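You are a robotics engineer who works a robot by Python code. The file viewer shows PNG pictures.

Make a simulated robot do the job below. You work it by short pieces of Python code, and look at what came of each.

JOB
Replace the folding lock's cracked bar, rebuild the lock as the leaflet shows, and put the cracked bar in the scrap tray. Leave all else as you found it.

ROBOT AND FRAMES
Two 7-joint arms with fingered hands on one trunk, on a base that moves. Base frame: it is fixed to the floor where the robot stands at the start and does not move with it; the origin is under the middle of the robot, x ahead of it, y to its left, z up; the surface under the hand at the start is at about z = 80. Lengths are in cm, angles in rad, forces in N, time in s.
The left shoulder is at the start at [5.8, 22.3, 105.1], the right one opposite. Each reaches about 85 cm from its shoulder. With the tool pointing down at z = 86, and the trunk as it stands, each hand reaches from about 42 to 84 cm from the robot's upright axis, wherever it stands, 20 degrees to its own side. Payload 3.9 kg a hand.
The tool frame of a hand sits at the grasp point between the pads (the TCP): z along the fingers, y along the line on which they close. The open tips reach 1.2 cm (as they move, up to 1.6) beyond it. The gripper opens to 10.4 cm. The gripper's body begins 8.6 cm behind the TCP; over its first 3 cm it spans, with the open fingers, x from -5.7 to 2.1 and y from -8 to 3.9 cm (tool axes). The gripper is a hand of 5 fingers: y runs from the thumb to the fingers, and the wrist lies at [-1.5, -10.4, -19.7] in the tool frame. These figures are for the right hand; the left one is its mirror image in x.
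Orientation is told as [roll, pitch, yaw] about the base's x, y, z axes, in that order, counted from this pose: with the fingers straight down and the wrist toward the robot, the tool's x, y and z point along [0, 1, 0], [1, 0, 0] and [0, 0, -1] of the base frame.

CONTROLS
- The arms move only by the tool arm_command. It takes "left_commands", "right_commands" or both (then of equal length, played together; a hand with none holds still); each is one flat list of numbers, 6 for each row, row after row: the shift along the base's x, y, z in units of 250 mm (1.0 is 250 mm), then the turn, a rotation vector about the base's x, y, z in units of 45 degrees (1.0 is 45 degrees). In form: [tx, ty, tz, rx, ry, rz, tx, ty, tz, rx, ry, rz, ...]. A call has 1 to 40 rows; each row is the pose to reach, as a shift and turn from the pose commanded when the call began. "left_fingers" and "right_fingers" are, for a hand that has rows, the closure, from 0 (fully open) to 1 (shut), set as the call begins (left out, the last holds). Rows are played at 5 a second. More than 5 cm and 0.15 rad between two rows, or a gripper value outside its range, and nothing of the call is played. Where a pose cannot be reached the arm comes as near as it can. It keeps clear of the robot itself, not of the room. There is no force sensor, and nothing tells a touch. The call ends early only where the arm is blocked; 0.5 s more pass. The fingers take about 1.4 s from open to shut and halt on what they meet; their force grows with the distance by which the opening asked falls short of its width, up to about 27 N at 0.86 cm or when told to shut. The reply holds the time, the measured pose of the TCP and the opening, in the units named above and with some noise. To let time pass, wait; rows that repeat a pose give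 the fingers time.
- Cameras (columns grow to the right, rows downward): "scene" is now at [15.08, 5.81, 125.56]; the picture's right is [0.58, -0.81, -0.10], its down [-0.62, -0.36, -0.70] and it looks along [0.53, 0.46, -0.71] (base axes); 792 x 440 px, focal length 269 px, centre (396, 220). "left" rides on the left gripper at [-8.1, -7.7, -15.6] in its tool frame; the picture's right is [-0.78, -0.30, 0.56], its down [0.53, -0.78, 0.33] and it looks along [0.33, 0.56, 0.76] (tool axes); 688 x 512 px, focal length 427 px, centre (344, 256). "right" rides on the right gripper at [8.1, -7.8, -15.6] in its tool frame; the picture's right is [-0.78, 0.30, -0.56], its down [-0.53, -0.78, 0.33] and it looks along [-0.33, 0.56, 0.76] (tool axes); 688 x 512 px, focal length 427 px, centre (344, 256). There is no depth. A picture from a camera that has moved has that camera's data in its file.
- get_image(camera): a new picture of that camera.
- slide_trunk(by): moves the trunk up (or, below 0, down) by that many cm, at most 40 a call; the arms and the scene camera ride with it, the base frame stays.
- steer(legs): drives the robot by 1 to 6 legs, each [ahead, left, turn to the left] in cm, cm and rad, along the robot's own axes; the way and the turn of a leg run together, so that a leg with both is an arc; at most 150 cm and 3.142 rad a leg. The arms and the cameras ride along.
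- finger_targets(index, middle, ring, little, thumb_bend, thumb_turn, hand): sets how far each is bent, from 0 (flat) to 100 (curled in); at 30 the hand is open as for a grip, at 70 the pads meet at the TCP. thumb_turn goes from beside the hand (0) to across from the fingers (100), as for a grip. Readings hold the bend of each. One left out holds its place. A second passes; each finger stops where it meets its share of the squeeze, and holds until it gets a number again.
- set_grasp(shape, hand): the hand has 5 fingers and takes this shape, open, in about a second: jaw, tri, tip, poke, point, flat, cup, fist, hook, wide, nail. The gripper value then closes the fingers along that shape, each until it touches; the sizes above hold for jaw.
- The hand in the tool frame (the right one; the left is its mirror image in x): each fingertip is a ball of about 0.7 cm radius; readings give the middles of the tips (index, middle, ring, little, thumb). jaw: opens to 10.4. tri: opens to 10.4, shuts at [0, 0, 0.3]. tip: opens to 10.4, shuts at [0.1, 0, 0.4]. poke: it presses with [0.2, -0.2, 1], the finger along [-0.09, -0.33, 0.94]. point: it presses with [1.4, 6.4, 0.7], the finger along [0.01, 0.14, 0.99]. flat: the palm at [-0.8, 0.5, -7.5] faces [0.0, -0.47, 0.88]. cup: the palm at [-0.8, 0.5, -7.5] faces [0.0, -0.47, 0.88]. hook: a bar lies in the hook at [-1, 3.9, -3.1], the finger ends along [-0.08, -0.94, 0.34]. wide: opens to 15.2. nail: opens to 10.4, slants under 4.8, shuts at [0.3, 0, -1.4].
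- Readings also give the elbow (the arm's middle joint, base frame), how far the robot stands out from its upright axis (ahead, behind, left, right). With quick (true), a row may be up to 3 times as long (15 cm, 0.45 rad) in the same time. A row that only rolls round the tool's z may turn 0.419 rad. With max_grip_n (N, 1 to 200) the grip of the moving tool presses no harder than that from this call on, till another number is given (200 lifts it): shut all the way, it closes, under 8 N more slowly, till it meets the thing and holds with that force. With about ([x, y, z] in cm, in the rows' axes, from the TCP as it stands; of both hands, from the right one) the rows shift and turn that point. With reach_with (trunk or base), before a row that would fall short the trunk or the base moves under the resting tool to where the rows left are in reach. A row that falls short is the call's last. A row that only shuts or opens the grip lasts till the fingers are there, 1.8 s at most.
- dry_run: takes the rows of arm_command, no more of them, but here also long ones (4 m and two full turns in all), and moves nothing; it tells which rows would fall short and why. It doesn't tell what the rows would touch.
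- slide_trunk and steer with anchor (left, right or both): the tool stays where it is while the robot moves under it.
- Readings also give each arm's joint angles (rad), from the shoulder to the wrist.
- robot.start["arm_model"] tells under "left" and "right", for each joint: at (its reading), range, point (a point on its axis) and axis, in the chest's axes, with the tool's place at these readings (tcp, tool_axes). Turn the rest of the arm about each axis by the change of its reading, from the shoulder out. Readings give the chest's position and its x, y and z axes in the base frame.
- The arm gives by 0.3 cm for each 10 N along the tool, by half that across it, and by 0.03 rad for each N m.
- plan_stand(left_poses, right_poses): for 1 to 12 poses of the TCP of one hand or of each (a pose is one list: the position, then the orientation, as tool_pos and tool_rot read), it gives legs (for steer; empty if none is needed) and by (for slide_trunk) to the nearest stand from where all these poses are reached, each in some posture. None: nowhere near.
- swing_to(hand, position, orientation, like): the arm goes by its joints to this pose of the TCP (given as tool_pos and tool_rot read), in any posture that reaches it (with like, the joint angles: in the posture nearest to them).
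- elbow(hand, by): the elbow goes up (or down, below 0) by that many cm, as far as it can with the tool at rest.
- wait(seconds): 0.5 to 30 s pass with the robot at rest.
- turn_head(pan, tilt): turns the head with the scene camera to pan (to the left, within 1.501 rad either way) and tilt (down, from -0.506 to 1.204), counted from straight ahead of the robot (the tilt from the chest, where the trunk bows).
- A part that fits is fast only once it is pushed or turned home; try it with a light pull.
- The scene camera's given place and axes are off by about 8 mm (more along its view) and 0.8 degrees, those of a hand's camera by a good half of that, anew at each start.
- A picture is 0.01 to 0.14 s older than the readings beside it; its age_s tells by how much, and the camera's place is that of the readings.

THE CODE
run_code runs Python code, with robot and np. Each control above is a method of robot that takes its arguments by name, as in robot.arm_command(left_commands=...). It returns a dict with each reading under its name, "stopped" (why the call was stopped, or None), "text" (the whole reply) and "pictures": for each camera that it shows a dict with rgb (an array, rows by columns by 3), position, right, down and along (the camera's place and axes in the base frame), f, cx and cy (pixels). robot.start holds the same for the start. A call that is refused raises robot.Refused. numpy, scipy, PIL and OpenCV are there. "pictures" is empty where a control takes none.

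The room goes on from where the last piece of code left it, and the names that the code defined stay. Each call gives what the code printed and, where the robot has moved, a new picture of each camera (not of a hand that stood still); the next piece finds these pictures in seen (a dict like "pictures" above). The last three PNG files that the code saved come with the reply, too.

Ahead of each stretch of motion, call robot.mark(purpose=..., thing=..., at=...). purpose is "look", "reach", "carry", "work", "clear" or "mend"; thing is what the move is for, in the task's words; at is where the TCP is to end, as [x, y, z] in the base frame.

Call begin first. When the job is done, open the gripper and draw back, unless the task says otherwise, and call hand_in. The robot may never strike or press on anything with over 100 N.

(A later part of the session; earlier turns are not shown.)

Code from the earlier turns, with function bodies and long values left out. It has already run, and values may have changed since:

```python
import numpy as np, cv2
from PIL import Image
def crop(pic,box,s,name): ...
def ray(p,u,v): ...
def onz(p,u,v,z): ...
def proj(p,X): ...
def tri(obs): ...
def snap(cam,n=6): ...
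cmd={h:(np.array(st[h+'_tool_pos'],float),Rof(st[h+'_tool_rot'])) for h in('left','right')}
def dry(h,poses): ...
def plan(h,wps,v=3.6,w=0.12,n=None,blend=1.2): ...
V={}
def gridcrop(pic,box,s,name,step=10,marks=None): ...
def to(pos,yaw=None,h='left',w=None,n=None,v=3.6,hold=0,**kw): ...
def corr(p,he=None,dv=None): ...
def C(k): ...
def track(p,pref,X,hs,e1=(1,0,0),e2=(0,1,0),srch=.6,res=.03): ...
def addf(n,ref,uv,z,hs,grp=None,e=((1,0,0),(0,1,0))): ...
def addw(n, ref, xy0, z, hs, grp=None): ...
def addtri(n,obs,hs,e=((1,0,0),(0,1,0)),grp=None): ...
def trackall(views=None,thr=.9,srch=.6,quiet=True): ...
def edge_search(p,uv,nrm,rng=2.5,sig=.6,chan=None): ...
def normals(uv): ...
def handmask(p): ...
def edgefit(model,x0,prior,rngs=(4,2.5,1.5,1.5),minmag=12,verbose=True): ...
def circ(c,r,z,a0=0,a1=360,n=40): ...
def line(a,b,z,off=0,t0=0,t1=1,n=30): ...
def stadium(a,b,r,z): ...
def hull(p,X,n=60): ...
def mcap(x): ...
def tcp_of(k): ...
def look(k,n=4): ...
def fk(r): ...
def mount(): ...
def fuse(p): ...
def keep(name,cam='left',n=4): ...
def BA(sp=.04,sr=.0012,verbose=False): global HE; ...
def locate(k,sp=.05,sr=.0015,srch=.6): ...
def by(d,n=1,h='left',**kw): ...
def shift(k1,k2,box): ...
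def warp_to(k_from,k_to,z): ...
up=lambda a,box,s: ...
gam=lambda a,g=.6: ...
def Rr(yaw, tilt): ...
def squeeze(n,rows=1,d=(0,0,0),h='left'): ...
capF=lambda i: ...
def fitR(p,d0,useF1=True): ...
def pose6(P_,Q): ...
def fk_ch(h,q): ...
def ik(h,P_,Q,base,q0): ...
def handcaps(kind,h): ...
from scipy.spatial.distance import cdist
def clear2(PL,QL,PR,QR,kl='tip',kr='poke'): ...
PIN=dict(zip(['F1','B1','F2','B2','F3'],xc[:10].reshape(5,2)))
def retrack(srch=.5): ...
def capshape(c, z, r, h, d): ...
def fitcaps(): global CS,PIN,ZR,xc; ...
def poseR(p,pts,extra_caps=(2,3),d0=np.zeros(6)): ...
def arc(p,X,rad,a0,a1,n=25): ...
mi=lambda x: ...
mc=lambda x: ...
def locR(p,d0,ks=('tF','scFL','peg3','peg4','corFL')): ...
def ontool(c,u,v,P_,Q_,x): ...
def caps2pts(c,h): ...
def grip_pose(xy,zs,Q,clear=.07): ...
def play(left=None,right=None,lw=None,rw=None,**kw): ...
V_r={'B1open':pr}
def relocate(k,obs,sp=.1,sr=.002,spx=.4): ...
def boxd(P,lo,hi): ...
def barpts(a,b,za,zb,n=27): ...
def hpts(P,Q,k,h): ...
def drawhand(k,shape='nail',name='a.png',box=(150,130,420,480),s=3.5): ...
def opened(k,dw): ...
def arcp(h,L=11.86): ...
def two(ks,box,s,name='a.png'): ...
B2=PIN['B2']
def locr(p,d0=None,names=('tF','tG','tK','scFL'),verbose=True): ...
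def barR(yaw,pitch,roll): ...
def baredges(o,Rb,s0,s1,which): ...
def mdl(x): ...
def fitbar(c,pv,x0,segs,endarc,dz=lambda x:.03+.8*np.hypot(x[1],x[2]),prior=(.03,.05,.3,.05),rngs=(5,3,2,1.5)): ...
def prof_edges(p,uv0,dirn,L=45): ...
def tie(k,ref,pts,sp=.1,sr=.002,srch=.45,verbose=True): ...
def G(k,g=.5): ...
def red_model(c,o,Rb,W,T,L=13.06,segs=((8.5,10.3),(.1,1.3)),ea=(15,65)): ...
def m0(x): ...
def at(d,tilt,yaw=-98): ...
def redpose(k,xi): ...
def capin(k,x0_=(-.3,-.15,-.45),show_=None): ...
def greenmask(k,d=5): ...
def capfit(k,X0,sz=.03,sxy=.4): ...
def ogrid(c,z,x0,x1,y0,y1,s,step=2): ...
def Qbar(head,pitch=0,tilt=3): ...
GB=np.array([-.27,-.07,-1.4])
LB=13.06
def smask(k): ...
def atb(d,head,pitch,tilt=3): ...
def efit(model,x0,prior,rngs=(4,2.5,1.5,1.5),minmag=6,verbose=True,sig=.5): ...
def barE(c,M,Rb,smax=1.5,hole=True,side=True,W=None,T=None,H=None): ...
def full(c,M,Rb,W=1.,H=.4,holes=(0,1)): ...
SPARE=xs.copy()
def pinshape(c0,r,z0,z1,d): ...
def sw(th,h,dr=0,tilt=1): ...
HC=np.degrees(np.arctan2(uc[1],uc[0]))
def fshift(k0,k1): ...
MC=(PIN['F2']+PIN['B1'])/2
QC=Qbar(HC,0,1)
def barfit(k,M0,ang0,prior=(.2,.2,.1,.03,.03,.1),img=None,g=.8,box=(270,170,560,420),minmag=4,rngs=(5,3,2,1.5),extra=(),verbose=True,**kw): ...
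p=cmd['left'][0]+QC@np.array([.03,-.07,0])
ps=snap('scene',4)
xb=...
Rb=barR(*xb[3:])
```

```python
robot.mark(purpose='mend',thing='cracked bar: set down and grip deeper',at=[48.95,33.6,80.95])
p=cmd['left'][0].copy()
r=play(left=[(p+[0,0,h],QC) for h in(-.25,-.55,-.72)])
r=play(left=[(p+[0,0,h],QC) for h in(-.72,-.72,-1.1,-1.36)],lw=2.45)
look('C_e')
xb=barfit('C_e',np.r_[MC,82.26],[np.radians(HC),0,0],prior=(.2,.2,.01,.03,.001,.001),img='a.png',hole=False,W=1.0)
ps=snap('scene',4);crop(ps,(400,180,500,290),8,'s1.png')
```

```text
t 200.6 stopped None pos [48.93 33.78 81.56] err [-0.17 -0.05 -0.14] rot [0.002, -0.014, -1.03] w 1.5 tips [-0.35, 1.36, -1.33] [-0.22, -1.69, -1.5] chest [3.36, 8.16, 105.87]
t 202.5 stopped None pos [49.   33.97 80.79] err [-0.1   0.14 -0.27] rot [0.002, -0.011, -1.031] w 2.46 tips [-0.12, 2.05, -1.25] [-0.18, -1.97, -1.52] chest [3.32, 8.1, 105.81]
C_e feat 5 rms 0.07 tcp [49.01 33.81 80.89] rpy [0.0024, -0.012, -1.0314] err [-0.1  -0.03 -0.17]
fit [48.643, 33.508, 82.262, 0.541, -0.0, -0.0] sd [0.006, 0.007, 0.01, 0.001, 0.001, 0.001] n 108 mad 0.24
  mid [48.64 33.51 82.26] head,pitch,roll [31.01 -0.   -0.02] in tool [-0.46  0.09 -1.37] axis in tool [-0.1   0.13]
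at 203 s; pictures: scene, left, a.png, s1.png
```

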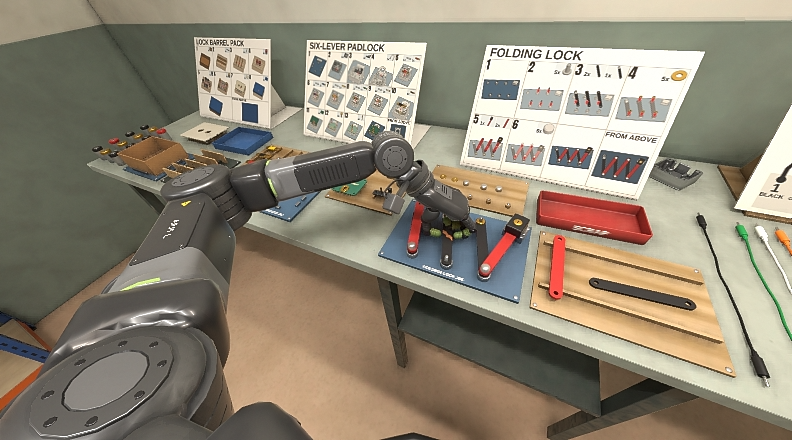

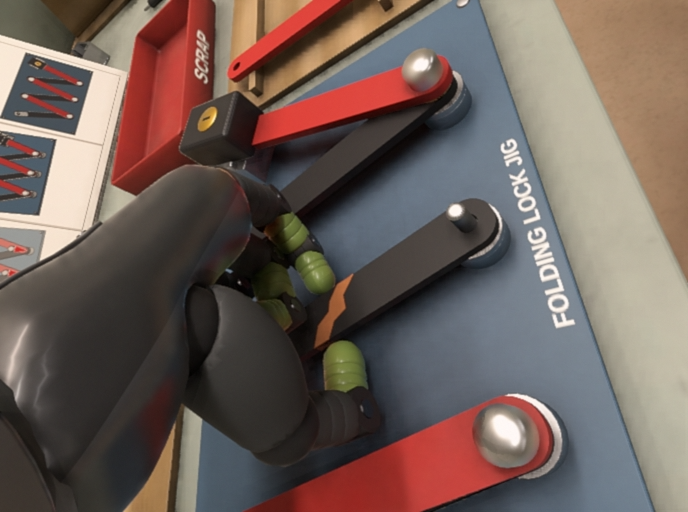

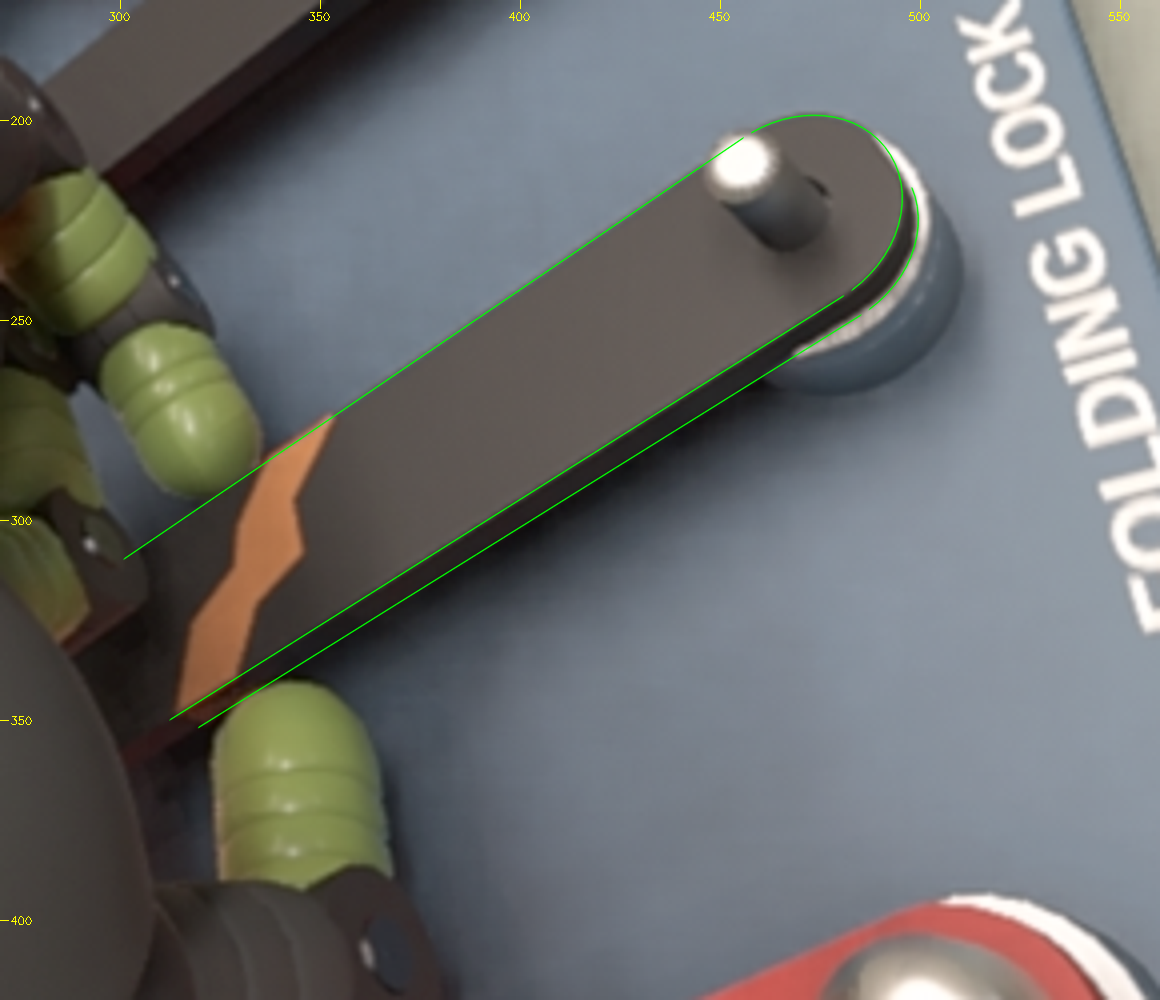

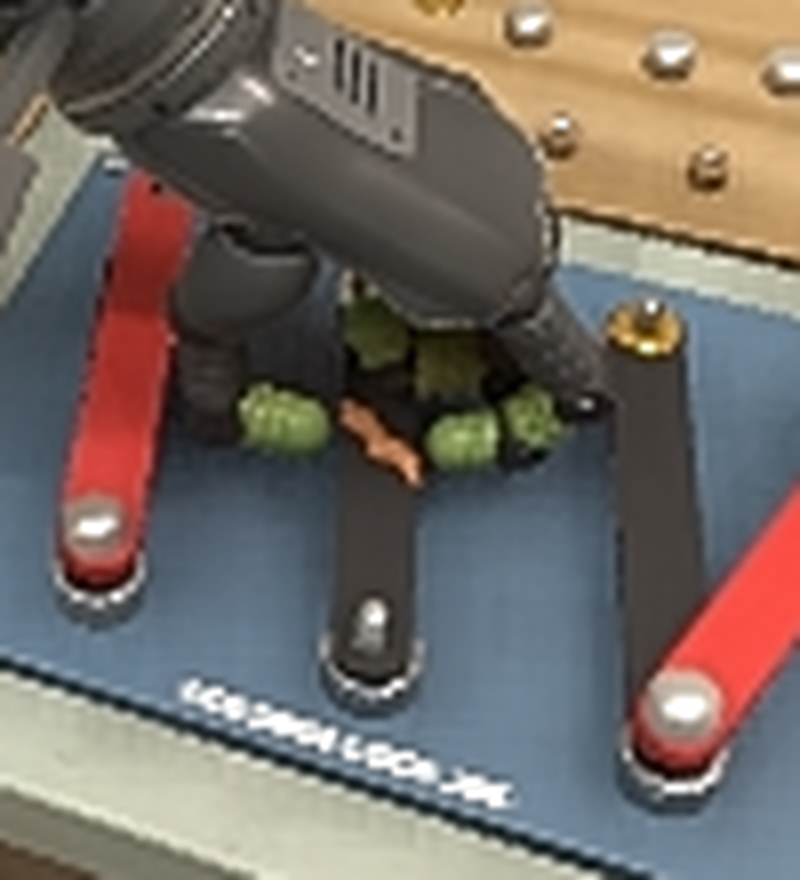

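```python
p=cmd['left'][0]+QC@np.array([-.21,.05,0])
r=play(left=[(p,QC)]*6,lw=0,max_grip_n=10)
look('C_f')
xb=barfit('C_f',xb[:3],[np.radians(HC),0,0],prior=(.2,.2,.03,.03,.005,.1),hole=False,W=1.0)
dv=np.r_[MC-[.04,0]-xb[:2],0];print(dv)
robot.mark(purpose='carry',thing='cracked bar',at=[69.0,8.0,81.0])
p=p+np.clip(dv,-.08,.08)
r=play(left=[(p+[0,0,h],QC) for h in(.15,.5,.9)])
look('C_g')
xb=barfit('C_g',xb[:3]+dv+[0,0,.7],[np.radians(HC),0.02,-.03],prior=(.1,.1,.1,.01,.04,.05),img='a.png',hole=False,W=1.0,extra=[(proj(C('C_g'),circ(PIN['F2'],.2,83.65)),(255,0,0))])
```

```text
t 204.1 stopped None pos [48.93 33.63 80.9 ] err [-0.02 -0.05 -0.16] rot [0.002, -0.011, -1.031] w 1.46 tips [-0.31, 1.44, -1.37] [-0.3, -1.52, -1.56] chest [3.33, 8.1, 105.81]
C_f feat 5 rms 0.07 tcp [48.89 33.63 80.9 ] rpy [0.0021, -0.0122, -1.0312] err [-0.06 -0.05 -0.16]
fit [48.644, 33.465, 82.25, 0.542, 0.003, -0.008] sd [0.01, 0.015, 0.028, 0.003, 0.005, 0.007] n 98 mad 0.13
  mid [48.64 33.46 82.25] head,pitch,roll [31.04  0.15 -0.46] in tool [-0.29  0.03 -1.35] axis in tool [-0.12 -0.03]
[0.08 0.05 0.  ]
t 205.2 stopped None pos [49.1  33.68 81.72] err [ 0.07 -0.06 -0.24] rot [0.003, -0.011, -1.03] w 1.47 tips [-0.31, 1.44, -1.37] [-0.3, -1.52, -1.56] chest [3.33, 8.1, 105.81]
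C_g feat 5 rms 0.07 tcp [48.96 33.6  81.8 ] rpy [0.0027, -0.0119, -1.0311] err [-0.06 -0.13 -0.16]
fit [48.609, 33.49, 83.173, 0.524, -0.022, -0.192] sd [0.023, 0.039, 0.071, 0.007, 0.011, 0.015] n 78 mad 0.16
  mid [48.61 33.49 83.17] head,pitch,roll [ 30.02  -1.26 -11.02] in tool [-0.36 -0.07 -1.38] axis in tool [0.88 1.43]
at 205 s; pictures: scene, left, a.png
```

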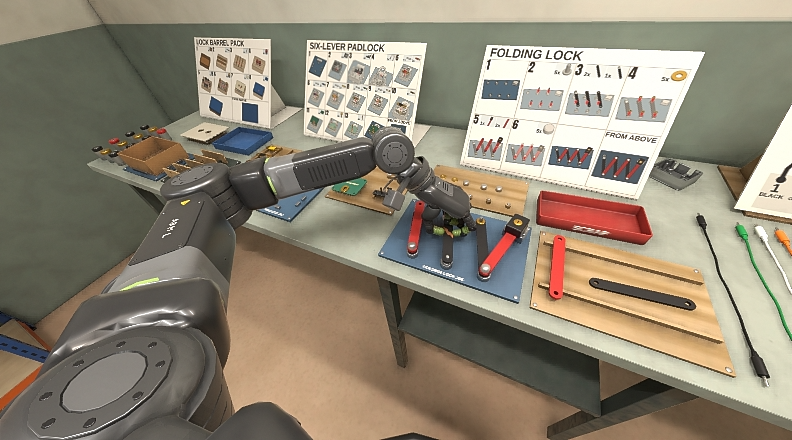

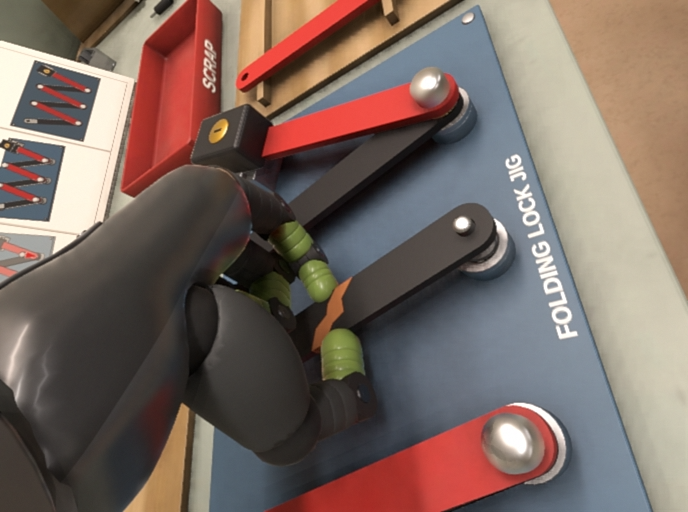

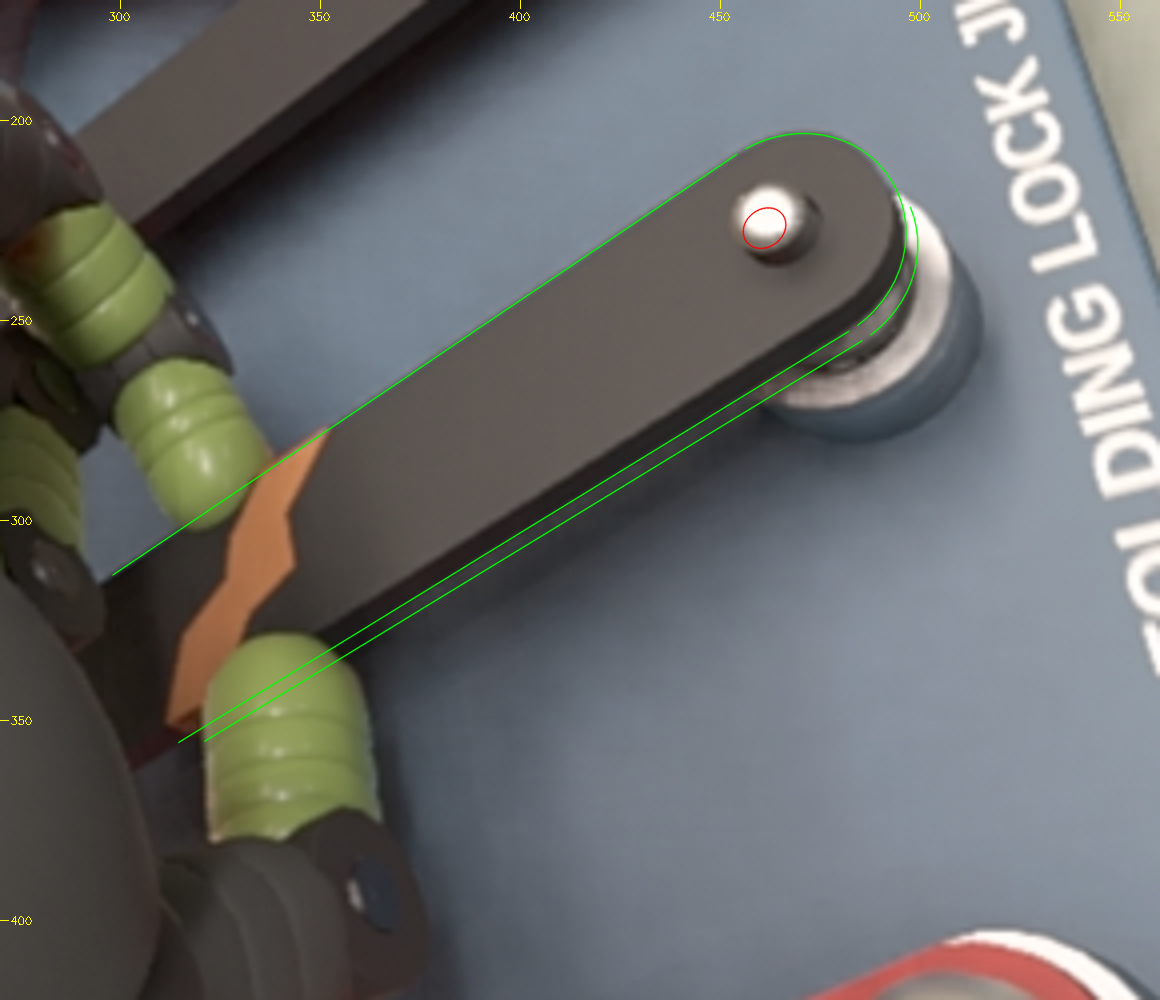

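```python
p=cmd['left'][0]+QC@np.array([0,-.04,0])
r=play(left=[(p+[0,0,h],QC) for h in(.3,.8,1.5,2.3)])
look('C_h')
ps=snap('scene',4);crop(ps,(400,170,500,290),7,'s1.png')
a1=gridcrop(G('C_h',.8),(110,0,270,220),4,'a.png',step=20);a2=gridcrop(G('B2_f',.8),(220,0,400,220),4,'a.png',step=20)
Image.fromarray(np.concatenate([a1,a2],1)).save('a.png')
a1=gridcrop(G('park3_b',.8),(370,0,688,170),4,'b.png',step=20);
```

```text
t 206.4 stopped None pos [48.76 33.68 84.18] err [-0.25 -0.09 -0.08] rot [0.003, -0.011, -1.03] w 1.47 tips [-0.31, 1.44, -1.37] [-0.3, -1.52, -1.56] chest [3.33, 8.09, 105.81]
C_h feat 6 rms 0.09 tcp [48.77 33.7  84.12] rpy [0.0016, -0.0133, -1.0314] err [-0.24 -0.07 -0.14]
at 206 s; pictures: scene, left, s1.png, a.png, b.png
```

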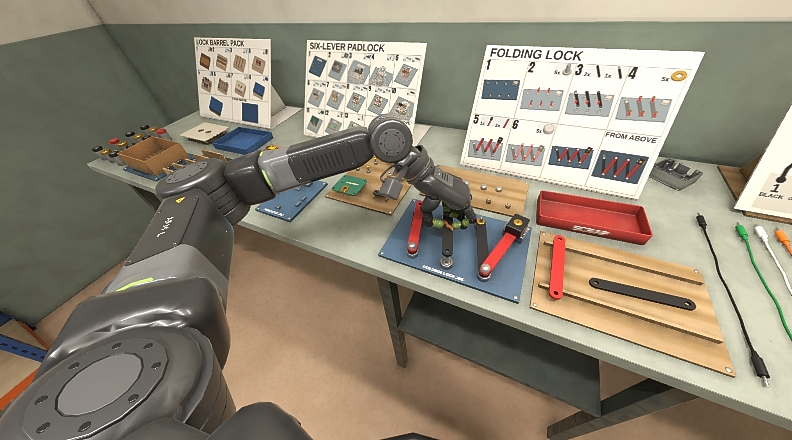

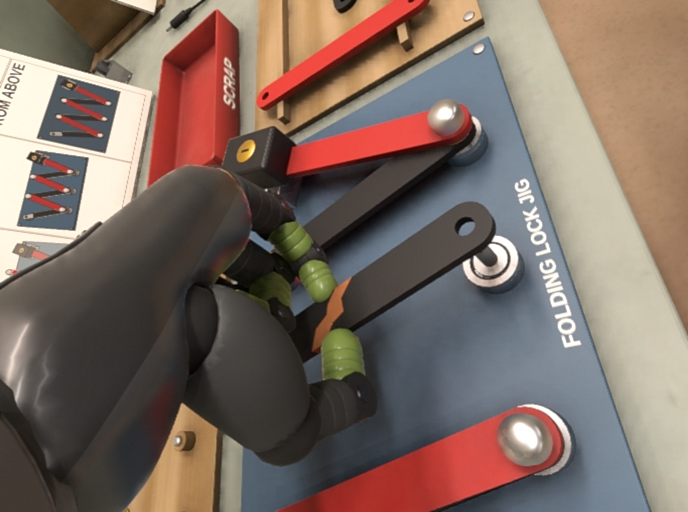

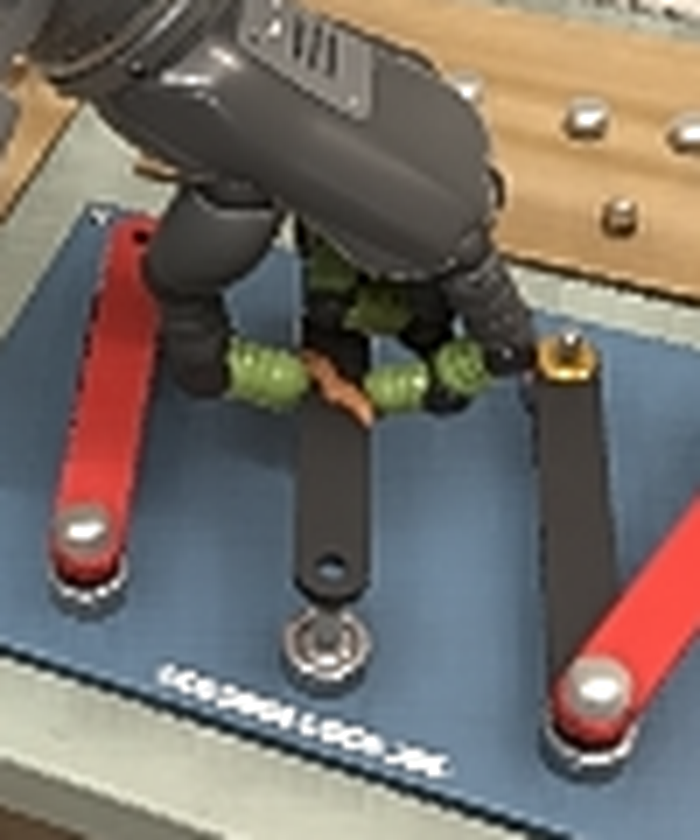

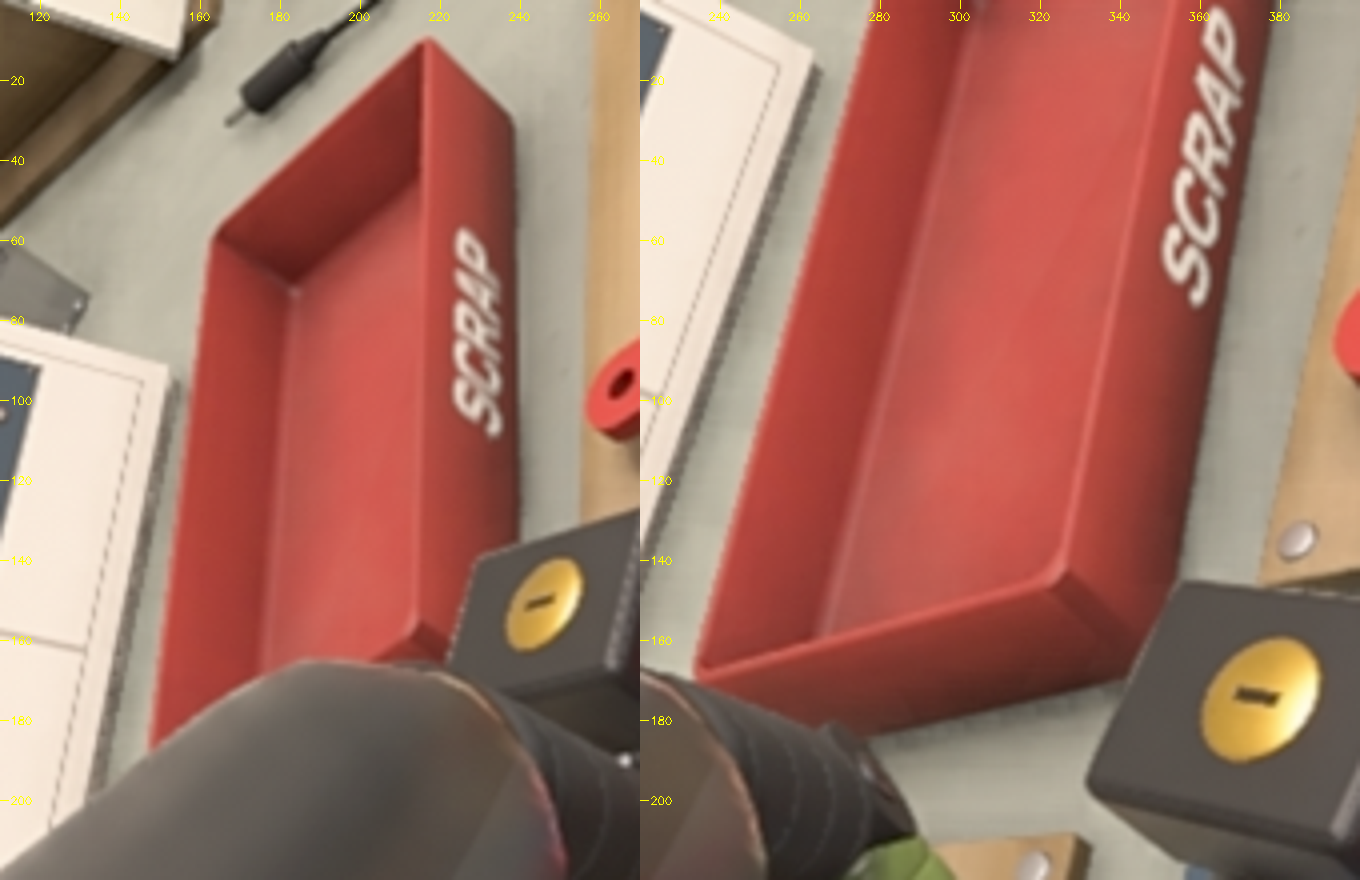

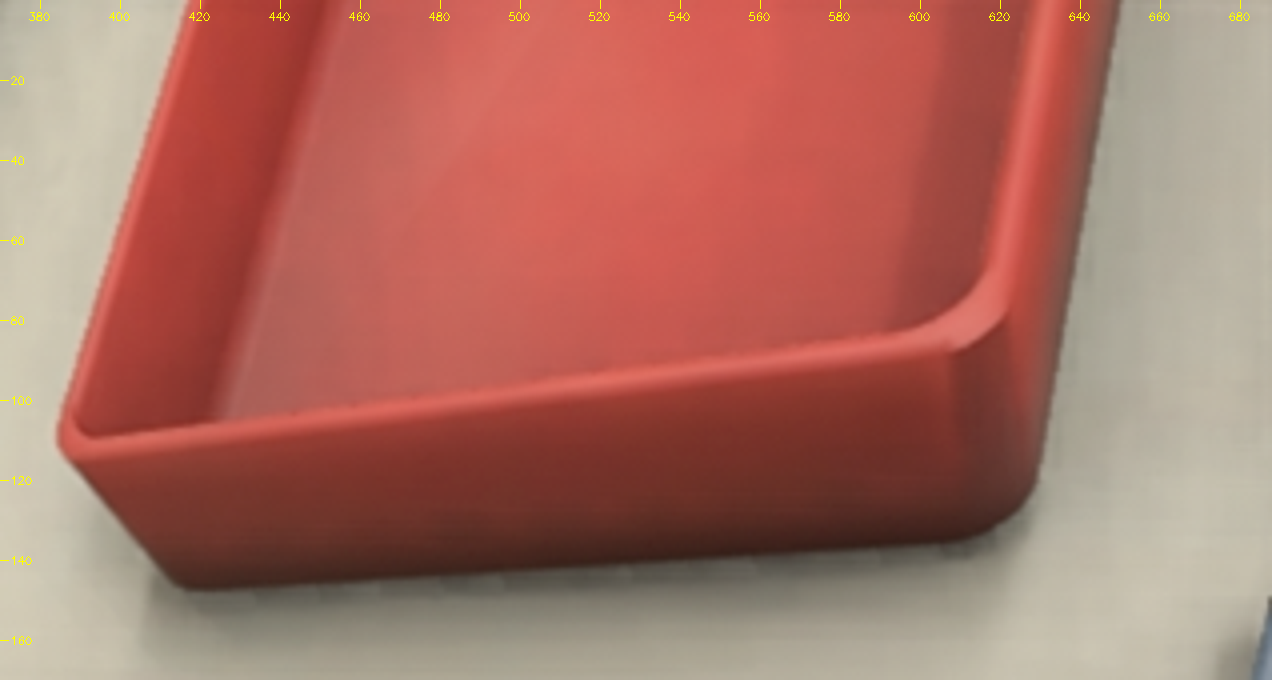

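```python
cH,cF,cP=C('C_h'),C('B2_f'),C('park3_b')
FL,_=tri([(cH,214.5,156),(cF,325.5,143.5),(cP,618,82)]);print(FL,_)
BL,_=tri([(cF,235,168),(cP,387,111)]);print(BL,_)
zr=FL[2];FR=onz(cH,217,10,zr);BR=onz(cH,164,59.5,zr);print(FR,BR,'floor',tri([(cH,183.5,73),(C('C_e'),*proj(C('C_e'),onz(cH,183.5,73,80.4)))])[0])
print('width',np.linalg.norm(BL-FL),np.linalg.norm(BR-FR),'length',np.linalg.norm(FR-FL),'heading',np.degrees(np.arctan2(*(FL-FR)[1::-1])))
TC=(FL+BL+FR+BR)/4;print(TC)
def edgepts(a,b,n=60): return a+(b-a)*np.linspace(0,1,n)[:,None]
rim=np.concatenate([edgepts(a,b)+[0,0,dz] for a,b in((FL,BL),(BL,BR),(BR,FR),(FR,FL)) for dz in(0,-.5,-1,-1.5,-2)])
HT=np.degrees(np.arctan2(*(FL-FR)[1::-1]));a,ra=opened('nail',.9)
for zb in(80.9,81.3,81.7,82.1,82.5):
    best=[]
    for tl in(-6,0,6):
        Q=Qbar(HT,0,tl)
        for dy in(-.6,-.3,0,.3,.6):
            P_=np.r_[TC[:2],zb]+Q[:,1]*dy*[1,1,0]-Q@GB;best.append((round((cdist(P_+a@Q.T,rim)-ra[:,None]).min()-.1,2),tl,dy))
    print(zb,max(best))
```

```text
[64.71 20.32 82.82] [array([-0.1,  0.5]), array([0.3, 0.3]), array([ 0.8, -1.9])]
[73.01 23.05 82.78] [array([0.1, 0.7]), array([ 0.1, -1.2])]
[71.24  1.68 82.82] [79.25  4.61 82.82] floor [79.14  4.52 80.4 ]
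width 8.739317060759026 8.527012925346416 length 19.755454828980795 heading 109.3006833229254
[72.05 12.42 82.81]
80.9 (np.float64(-0.62), 0, -0.3)
81.3 (np.float64(-0.69), 0, -0.3)
81.7 (np.float64(-0.72), -6, -0.6)
82.1 (np.float64(-0.56), -6, 0.3)
82.5 (np.float64(-0.52), -6, 0.3)
at 206 s; pictures: none, as the robot has not moved
```

```python
k='C_h';c0=corr(V[k]);P0,Q0=V[k]['tool']
def intool(u,v,x):
    o_,d_=ray(c0,u,v);o_=Q0.T@(o_-P0);d_=Q0.T@d_;return o_+d_*(x-o_[0])/d_[0]
gridcrop(G(k,.5),(240,170,400,470),3.5,'a.png',step=20)
for n,uv,x in(('DIP',(318.5,249),-.95),('PIP',(287,207),-1.1),('IP',(363,394),-1.15),('itip',(316,285),-.31),('ttip',(341.5,348),-.3)): print(n,intool(*uv,x))
cr=corr(V_r['F2_d'],locr(V_r['F2_d'],verbose=False));P_,Q_=tcp_of('F2_d');cl=C('F2_d')
u0,v0=proj(V_r['F2_a'],np.r_[B2,83]).astype(int)-[170,100]
for n,ul,ur in(('DIP',(319,253),(355/5,258/5)),('PIP',(288,211),(507/5,240/5))):
    X,e=tri([(cl,*ul),(cr,u0+ur[0],v0+ur[1])]);print(n,Q_.T@(X-P_),e)
```

```text
DIP [-0.95  3.06 -1.91]
PIP [-1.1   4.54 -3.7 ]
IP [-1.15 -3.93 -2.75]
itip [-0.31  1.44 -2.01]
ttip [-0.3  -1.52 -1.62]
DIP [-0.9   2.89 -1.78] [array([1.4, 0.4]), array([ 0.8, -0.4])]
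PIP [-0.99  4.46 -3.61] [array([-1. , -0.3]), array([-0.6,  0.3])]
at 206 s; pictures: a.png
```

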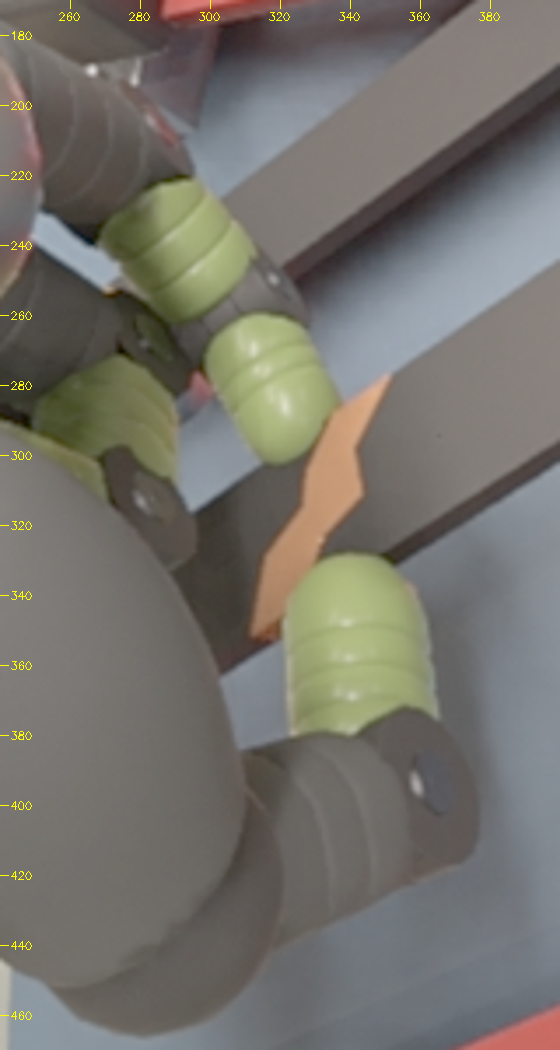

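```python
GBb=np.array([-.29,.03,-1.37]);QT0=Qbar(HT,0,0);QT=Qbar(HT,14,0);E0=np.array([-.05,-.25,-.12])
MT_=np.r_[TC[:2],82.7];PT=MT_-QT@GBb-E0;p0=cmd['left'][0]
robot.mark(purpose='carry',thing='cracked bar',at=[float(x) for x in PT+E0])
ps=plan('left',[(p0+[.5,-.5,3],QC),(np.array([58,24.5,88]),Qbar(62,0,1)),(PT+[-1.5,1.5,6.3],Qbar(HT-5,4,0)),(PT+[0,0,4.5],Qbar(HT,9,0)),(PT+[0,0,1.5],QT)],blend=.8,v=3.6,w=.13)
for p,Q in ps:
    M=p+Q@GBb;X=np.array([M+Q[:,0]*s for s in np.linspace(-7.5,7.5,16)]);print(np.round(p,1),round(boxd(X,(55.65,21.4,82),(60,24.5,85.1)).min(),1),round(X[:,2].min(),1),round(cdist(X,rim).min(),1))
t=dry('left',ps+[(PT,QT)]);print(t[:200])
if t.startswith('every'):
    r=play(left=ps)
    keep('T_a');c=G('T_a',.8);gridcrop(c,(0,0,688,512),2,'a.png',step=50,marks=[(proj(c,np.array([FL,BL,BR,FR,FL])),(0,255,0))])
    ps_=snap('scene',4);crop(ps_,(400,170,500,290),7,'s1.png')
```

```text
[49.1 33.7 85. ] 11.3 86.3 19.8
[49.6 33.2 86.8] 11.1 88.2 19.7
[51.4 31.3 87.4] 8.8 88.8 17.9
[53.4 29.2 87.6] 6.2 89.0 15.5
[55.5 27.1 87.8] 4.4 89.1 13.1
[57.5 25.  88. ] 4.2 89.3 10.8
[59.6 23.2 88. ] 4.2 89.3 8.7
[61.8 21.5 88. ] 4.5 89.2 7.2
[63.9 19.8 87.9] 5.9 89.1 6.5
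[66.1 18.1 87.9] 7.5 88.9 6.3
[68.2 16.4 87.9] 8.7 88.8 6.0
[70.3 14.8 87.7] 9.7 88.5 6.3
[71.8 13.3 85.8] 10.2 85.9 4.2
[71.9 13.2 83.8] 10.0 83.4 2.8
[71.9 13.2 83.1] 9.9 82.5 2.8
every row is in reach
left fingertips at the last pose, as now bent (base frame): [[73.3, 13.0, 82.7], [71.7, 12.4, 87.3], [71.2, 13.8, 88.4], [70.6, 14.7, 89.1], [70.6, 12.0, 82.9]]
t 209.8 stopped None pos [71.96 13.09 82.99] err [ 0.09 -0.14 -0.07] rot [0.244, 0.002, 0.338] w 1.37 tips [-0.31, 1.44, -1.37] [-0.27, -1.53, -1.47] chest [3.34, 7.94, 105.77]
at 210 s; pictures: scene, left, a.png, s1.png
```

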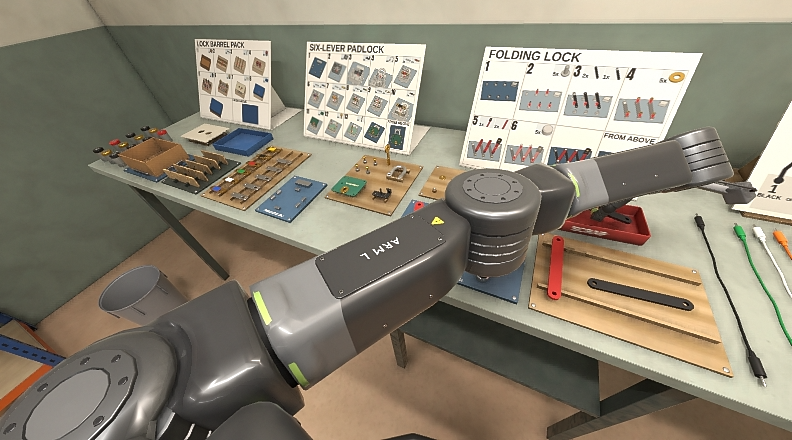

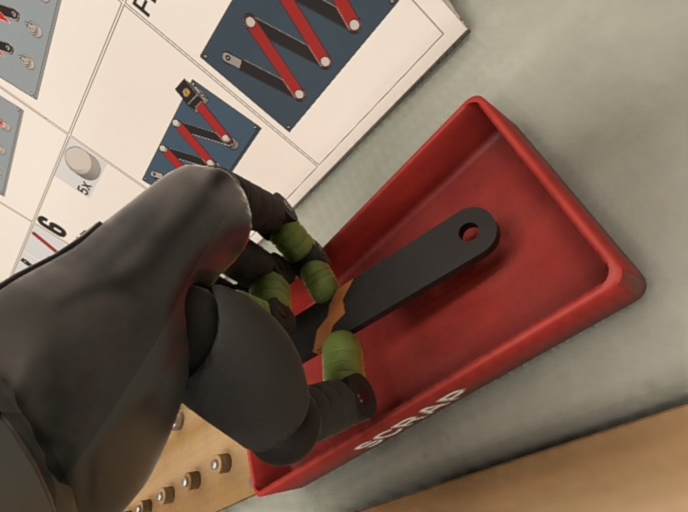

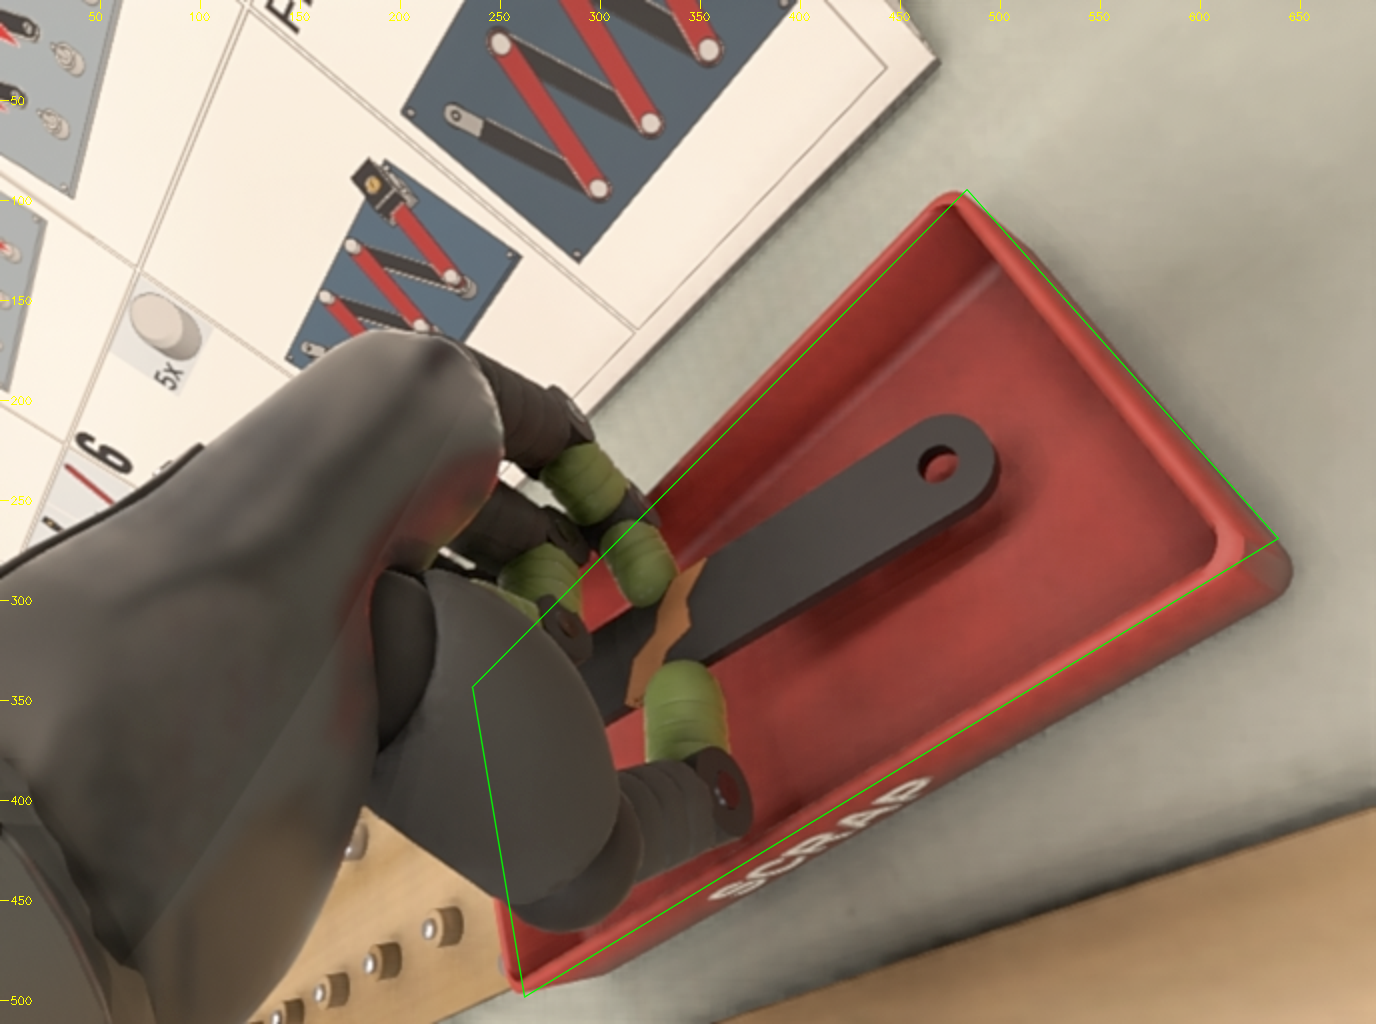

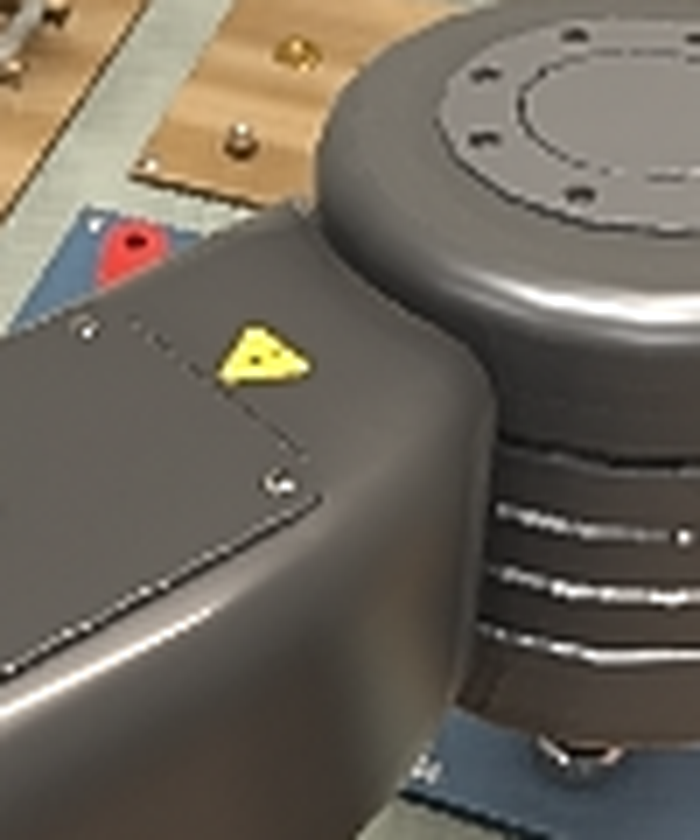

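```python
r=to(PT+QT[:,1]*.05+[0,0,-.05],n=3)
robot.mark(purpose='clear',thing='cracked bar',at=[float(x) for x in cmd['left'][0]+[0,0,5]])
r=play(left=[cmd['left']]*2,lw=2.4)
keep('T_b');Image.fromarray(gam(V['T_b']['rgb'],.8)).resize((1032,768),Image.LANCZOS).save('a.png')
```

```text
t 210.8 stopped None pos [72.05 13.08 81.34] err [ 0.13 -0.17 -0.17] rot [0.242, 0.0, 0.336] w 1.37 tips [-0.31, 1.44, -1.37] [-0.27, -1.53, -1.47] chest [3.46, 7.89, 105.79]
t 212.6 stopped None pos [72.13 13.06 81.74] err [ 0.21 -0.19  0.23] rot [0.242, -0.002, 0.336] w 2.62 tips [-0.28, 1.55, -1.41] [-0.17, -1.71, -1.66] chest [3.46, 7.89, 105.79]
at 213 s; pictures: scene, left, a.png
```

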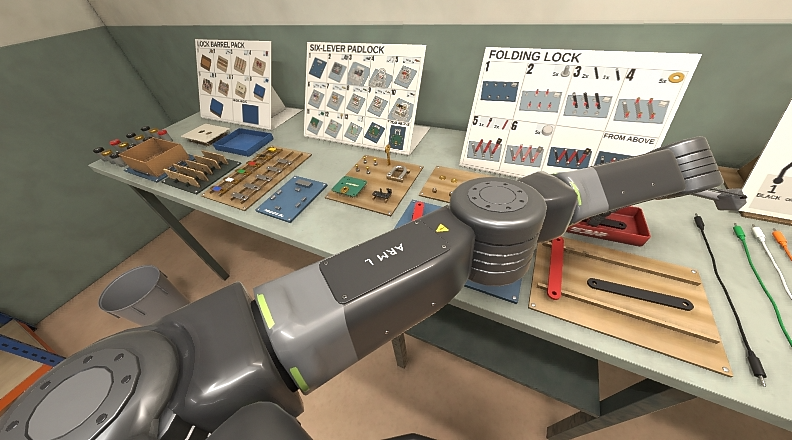

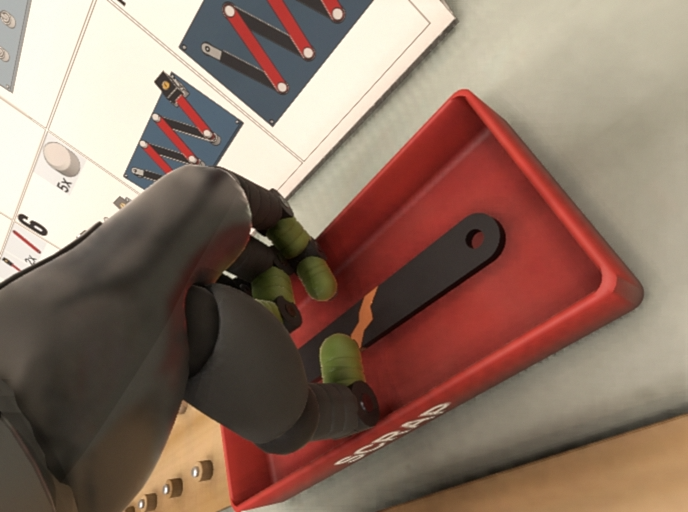

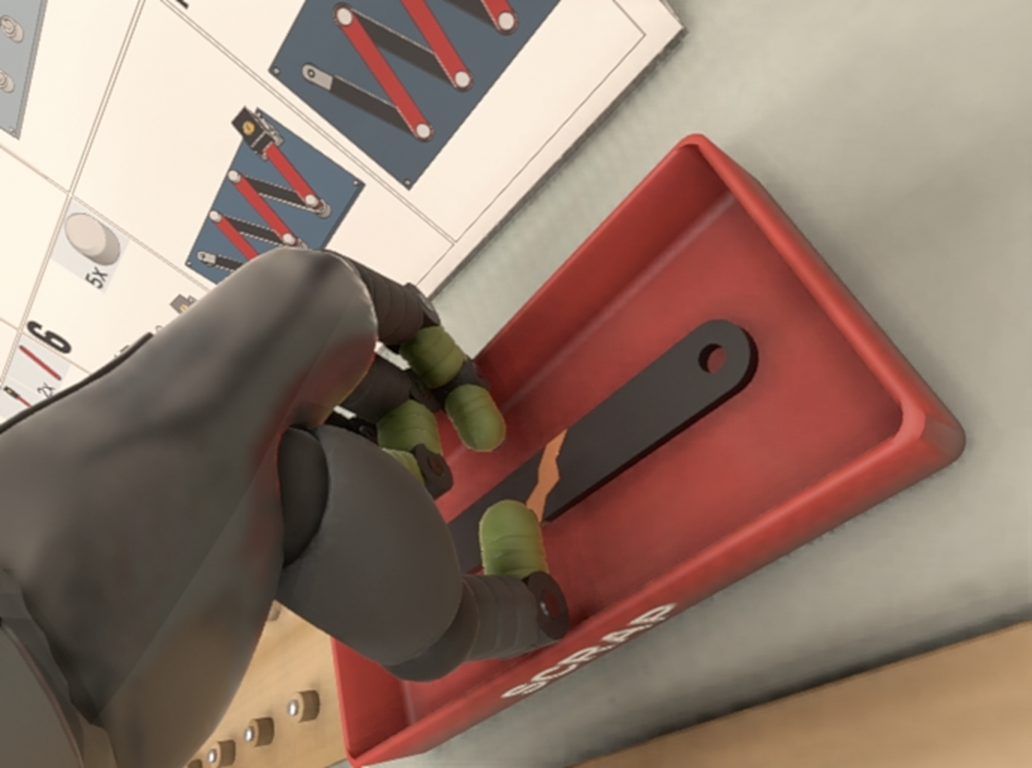

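```python
HS=np.degrees(SPARE[3])+180;QS=Qbar(HS,0,0);GS=np.array([-.29,-.03,-.95])
PS=np.r_[SPARE[:2],80.8]-QS@GS;E0=np.array([0,-.22,-.12]);p0=cmd['left'][0]
ps=[(p0+[0,0,.8],QT),(p0+[0,0,2.2],QT)];sv=cmd['left'];cmd['left']=ps[-1]
ps+=plan('left',[(p0+[-2.5,-2,3.6],Qbar(HS,9,0)),(PS-E0+[3,2.5,4.6],QS),(PS-E0+[0,0,3.2],QS),(PS-E0+[0,0,1.4],QS)],blend=.7,v=3.6);cmd['left']=sv
print([np.round(p,1).tolist() for p,_ in ps]);t=dry('left',ps+[(PS,QS)]);print(t[:200])
if t.startswith('every'):
    robot.mark(purpose='reach',thing='spare black bar',at=[float(x) for x in PS])
    r=play(left=ps,lw=2.5)
    keep('N_a');xs_=barfit('N_a',np.r_[SPARE[:2],80.8],[np.radians(HS),0,0],prior=(.3,.3,.02,.03,.001,.001),img='a.png',W=1.0,H=.37,rngs=(7,4,2.5,1.5));print(tcp_of('N_a')[0])
```

```text
[[71.9, 13.3, 82.3], [71.9, 13.3, 83.7], [71.4, 12.8, 84.0], [69.8, 11.6, 84.9], [67.1, 9.2, 85.0], [64.3, 6.7, 84.8], [61.6, 4.3, 84.6], [58.9, 2.0, 83.5], [58.1, 1.3, 82.1], [58.0, 1.3, 81.4]]
every row is in reach
left fingertips at the last pose, as now bent (base frame): [[59.6, 1.2, 81.2], [57.3, 1.7, 84.6], [56.5, 3.1, 85.4], [56.0, 4.1, 86.0], [56.4, 0.2, 81.4]]
t 215.1 stopped None pos [57.82  1.35 80.94] err [-0.23  0.06 -0.43] rot [0.0, 0.003, 0.34] w 2.37 tips [-0.26, 2.02, -1.3] [-0.4, -1.98, -1.48] chest [3.45, 8.01, 105.62]
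fit [58.127, 1.18, 80.804, 1.914, -0.0, -0.0] sd [0.01, 0.006, 0.018, 0.001, 0.001, 0.001] n 131 mad 0.26
  mid [58.13  1.18 80.8 ] head,pitch,roll [109.69  -0.    -0.02] in tool [-0.23  0.27  0.2 ] axis in tool [-0.14  0.02]
[57.79  1.31 81.01]
at 215 s; pictures: scene, left, a.png
```

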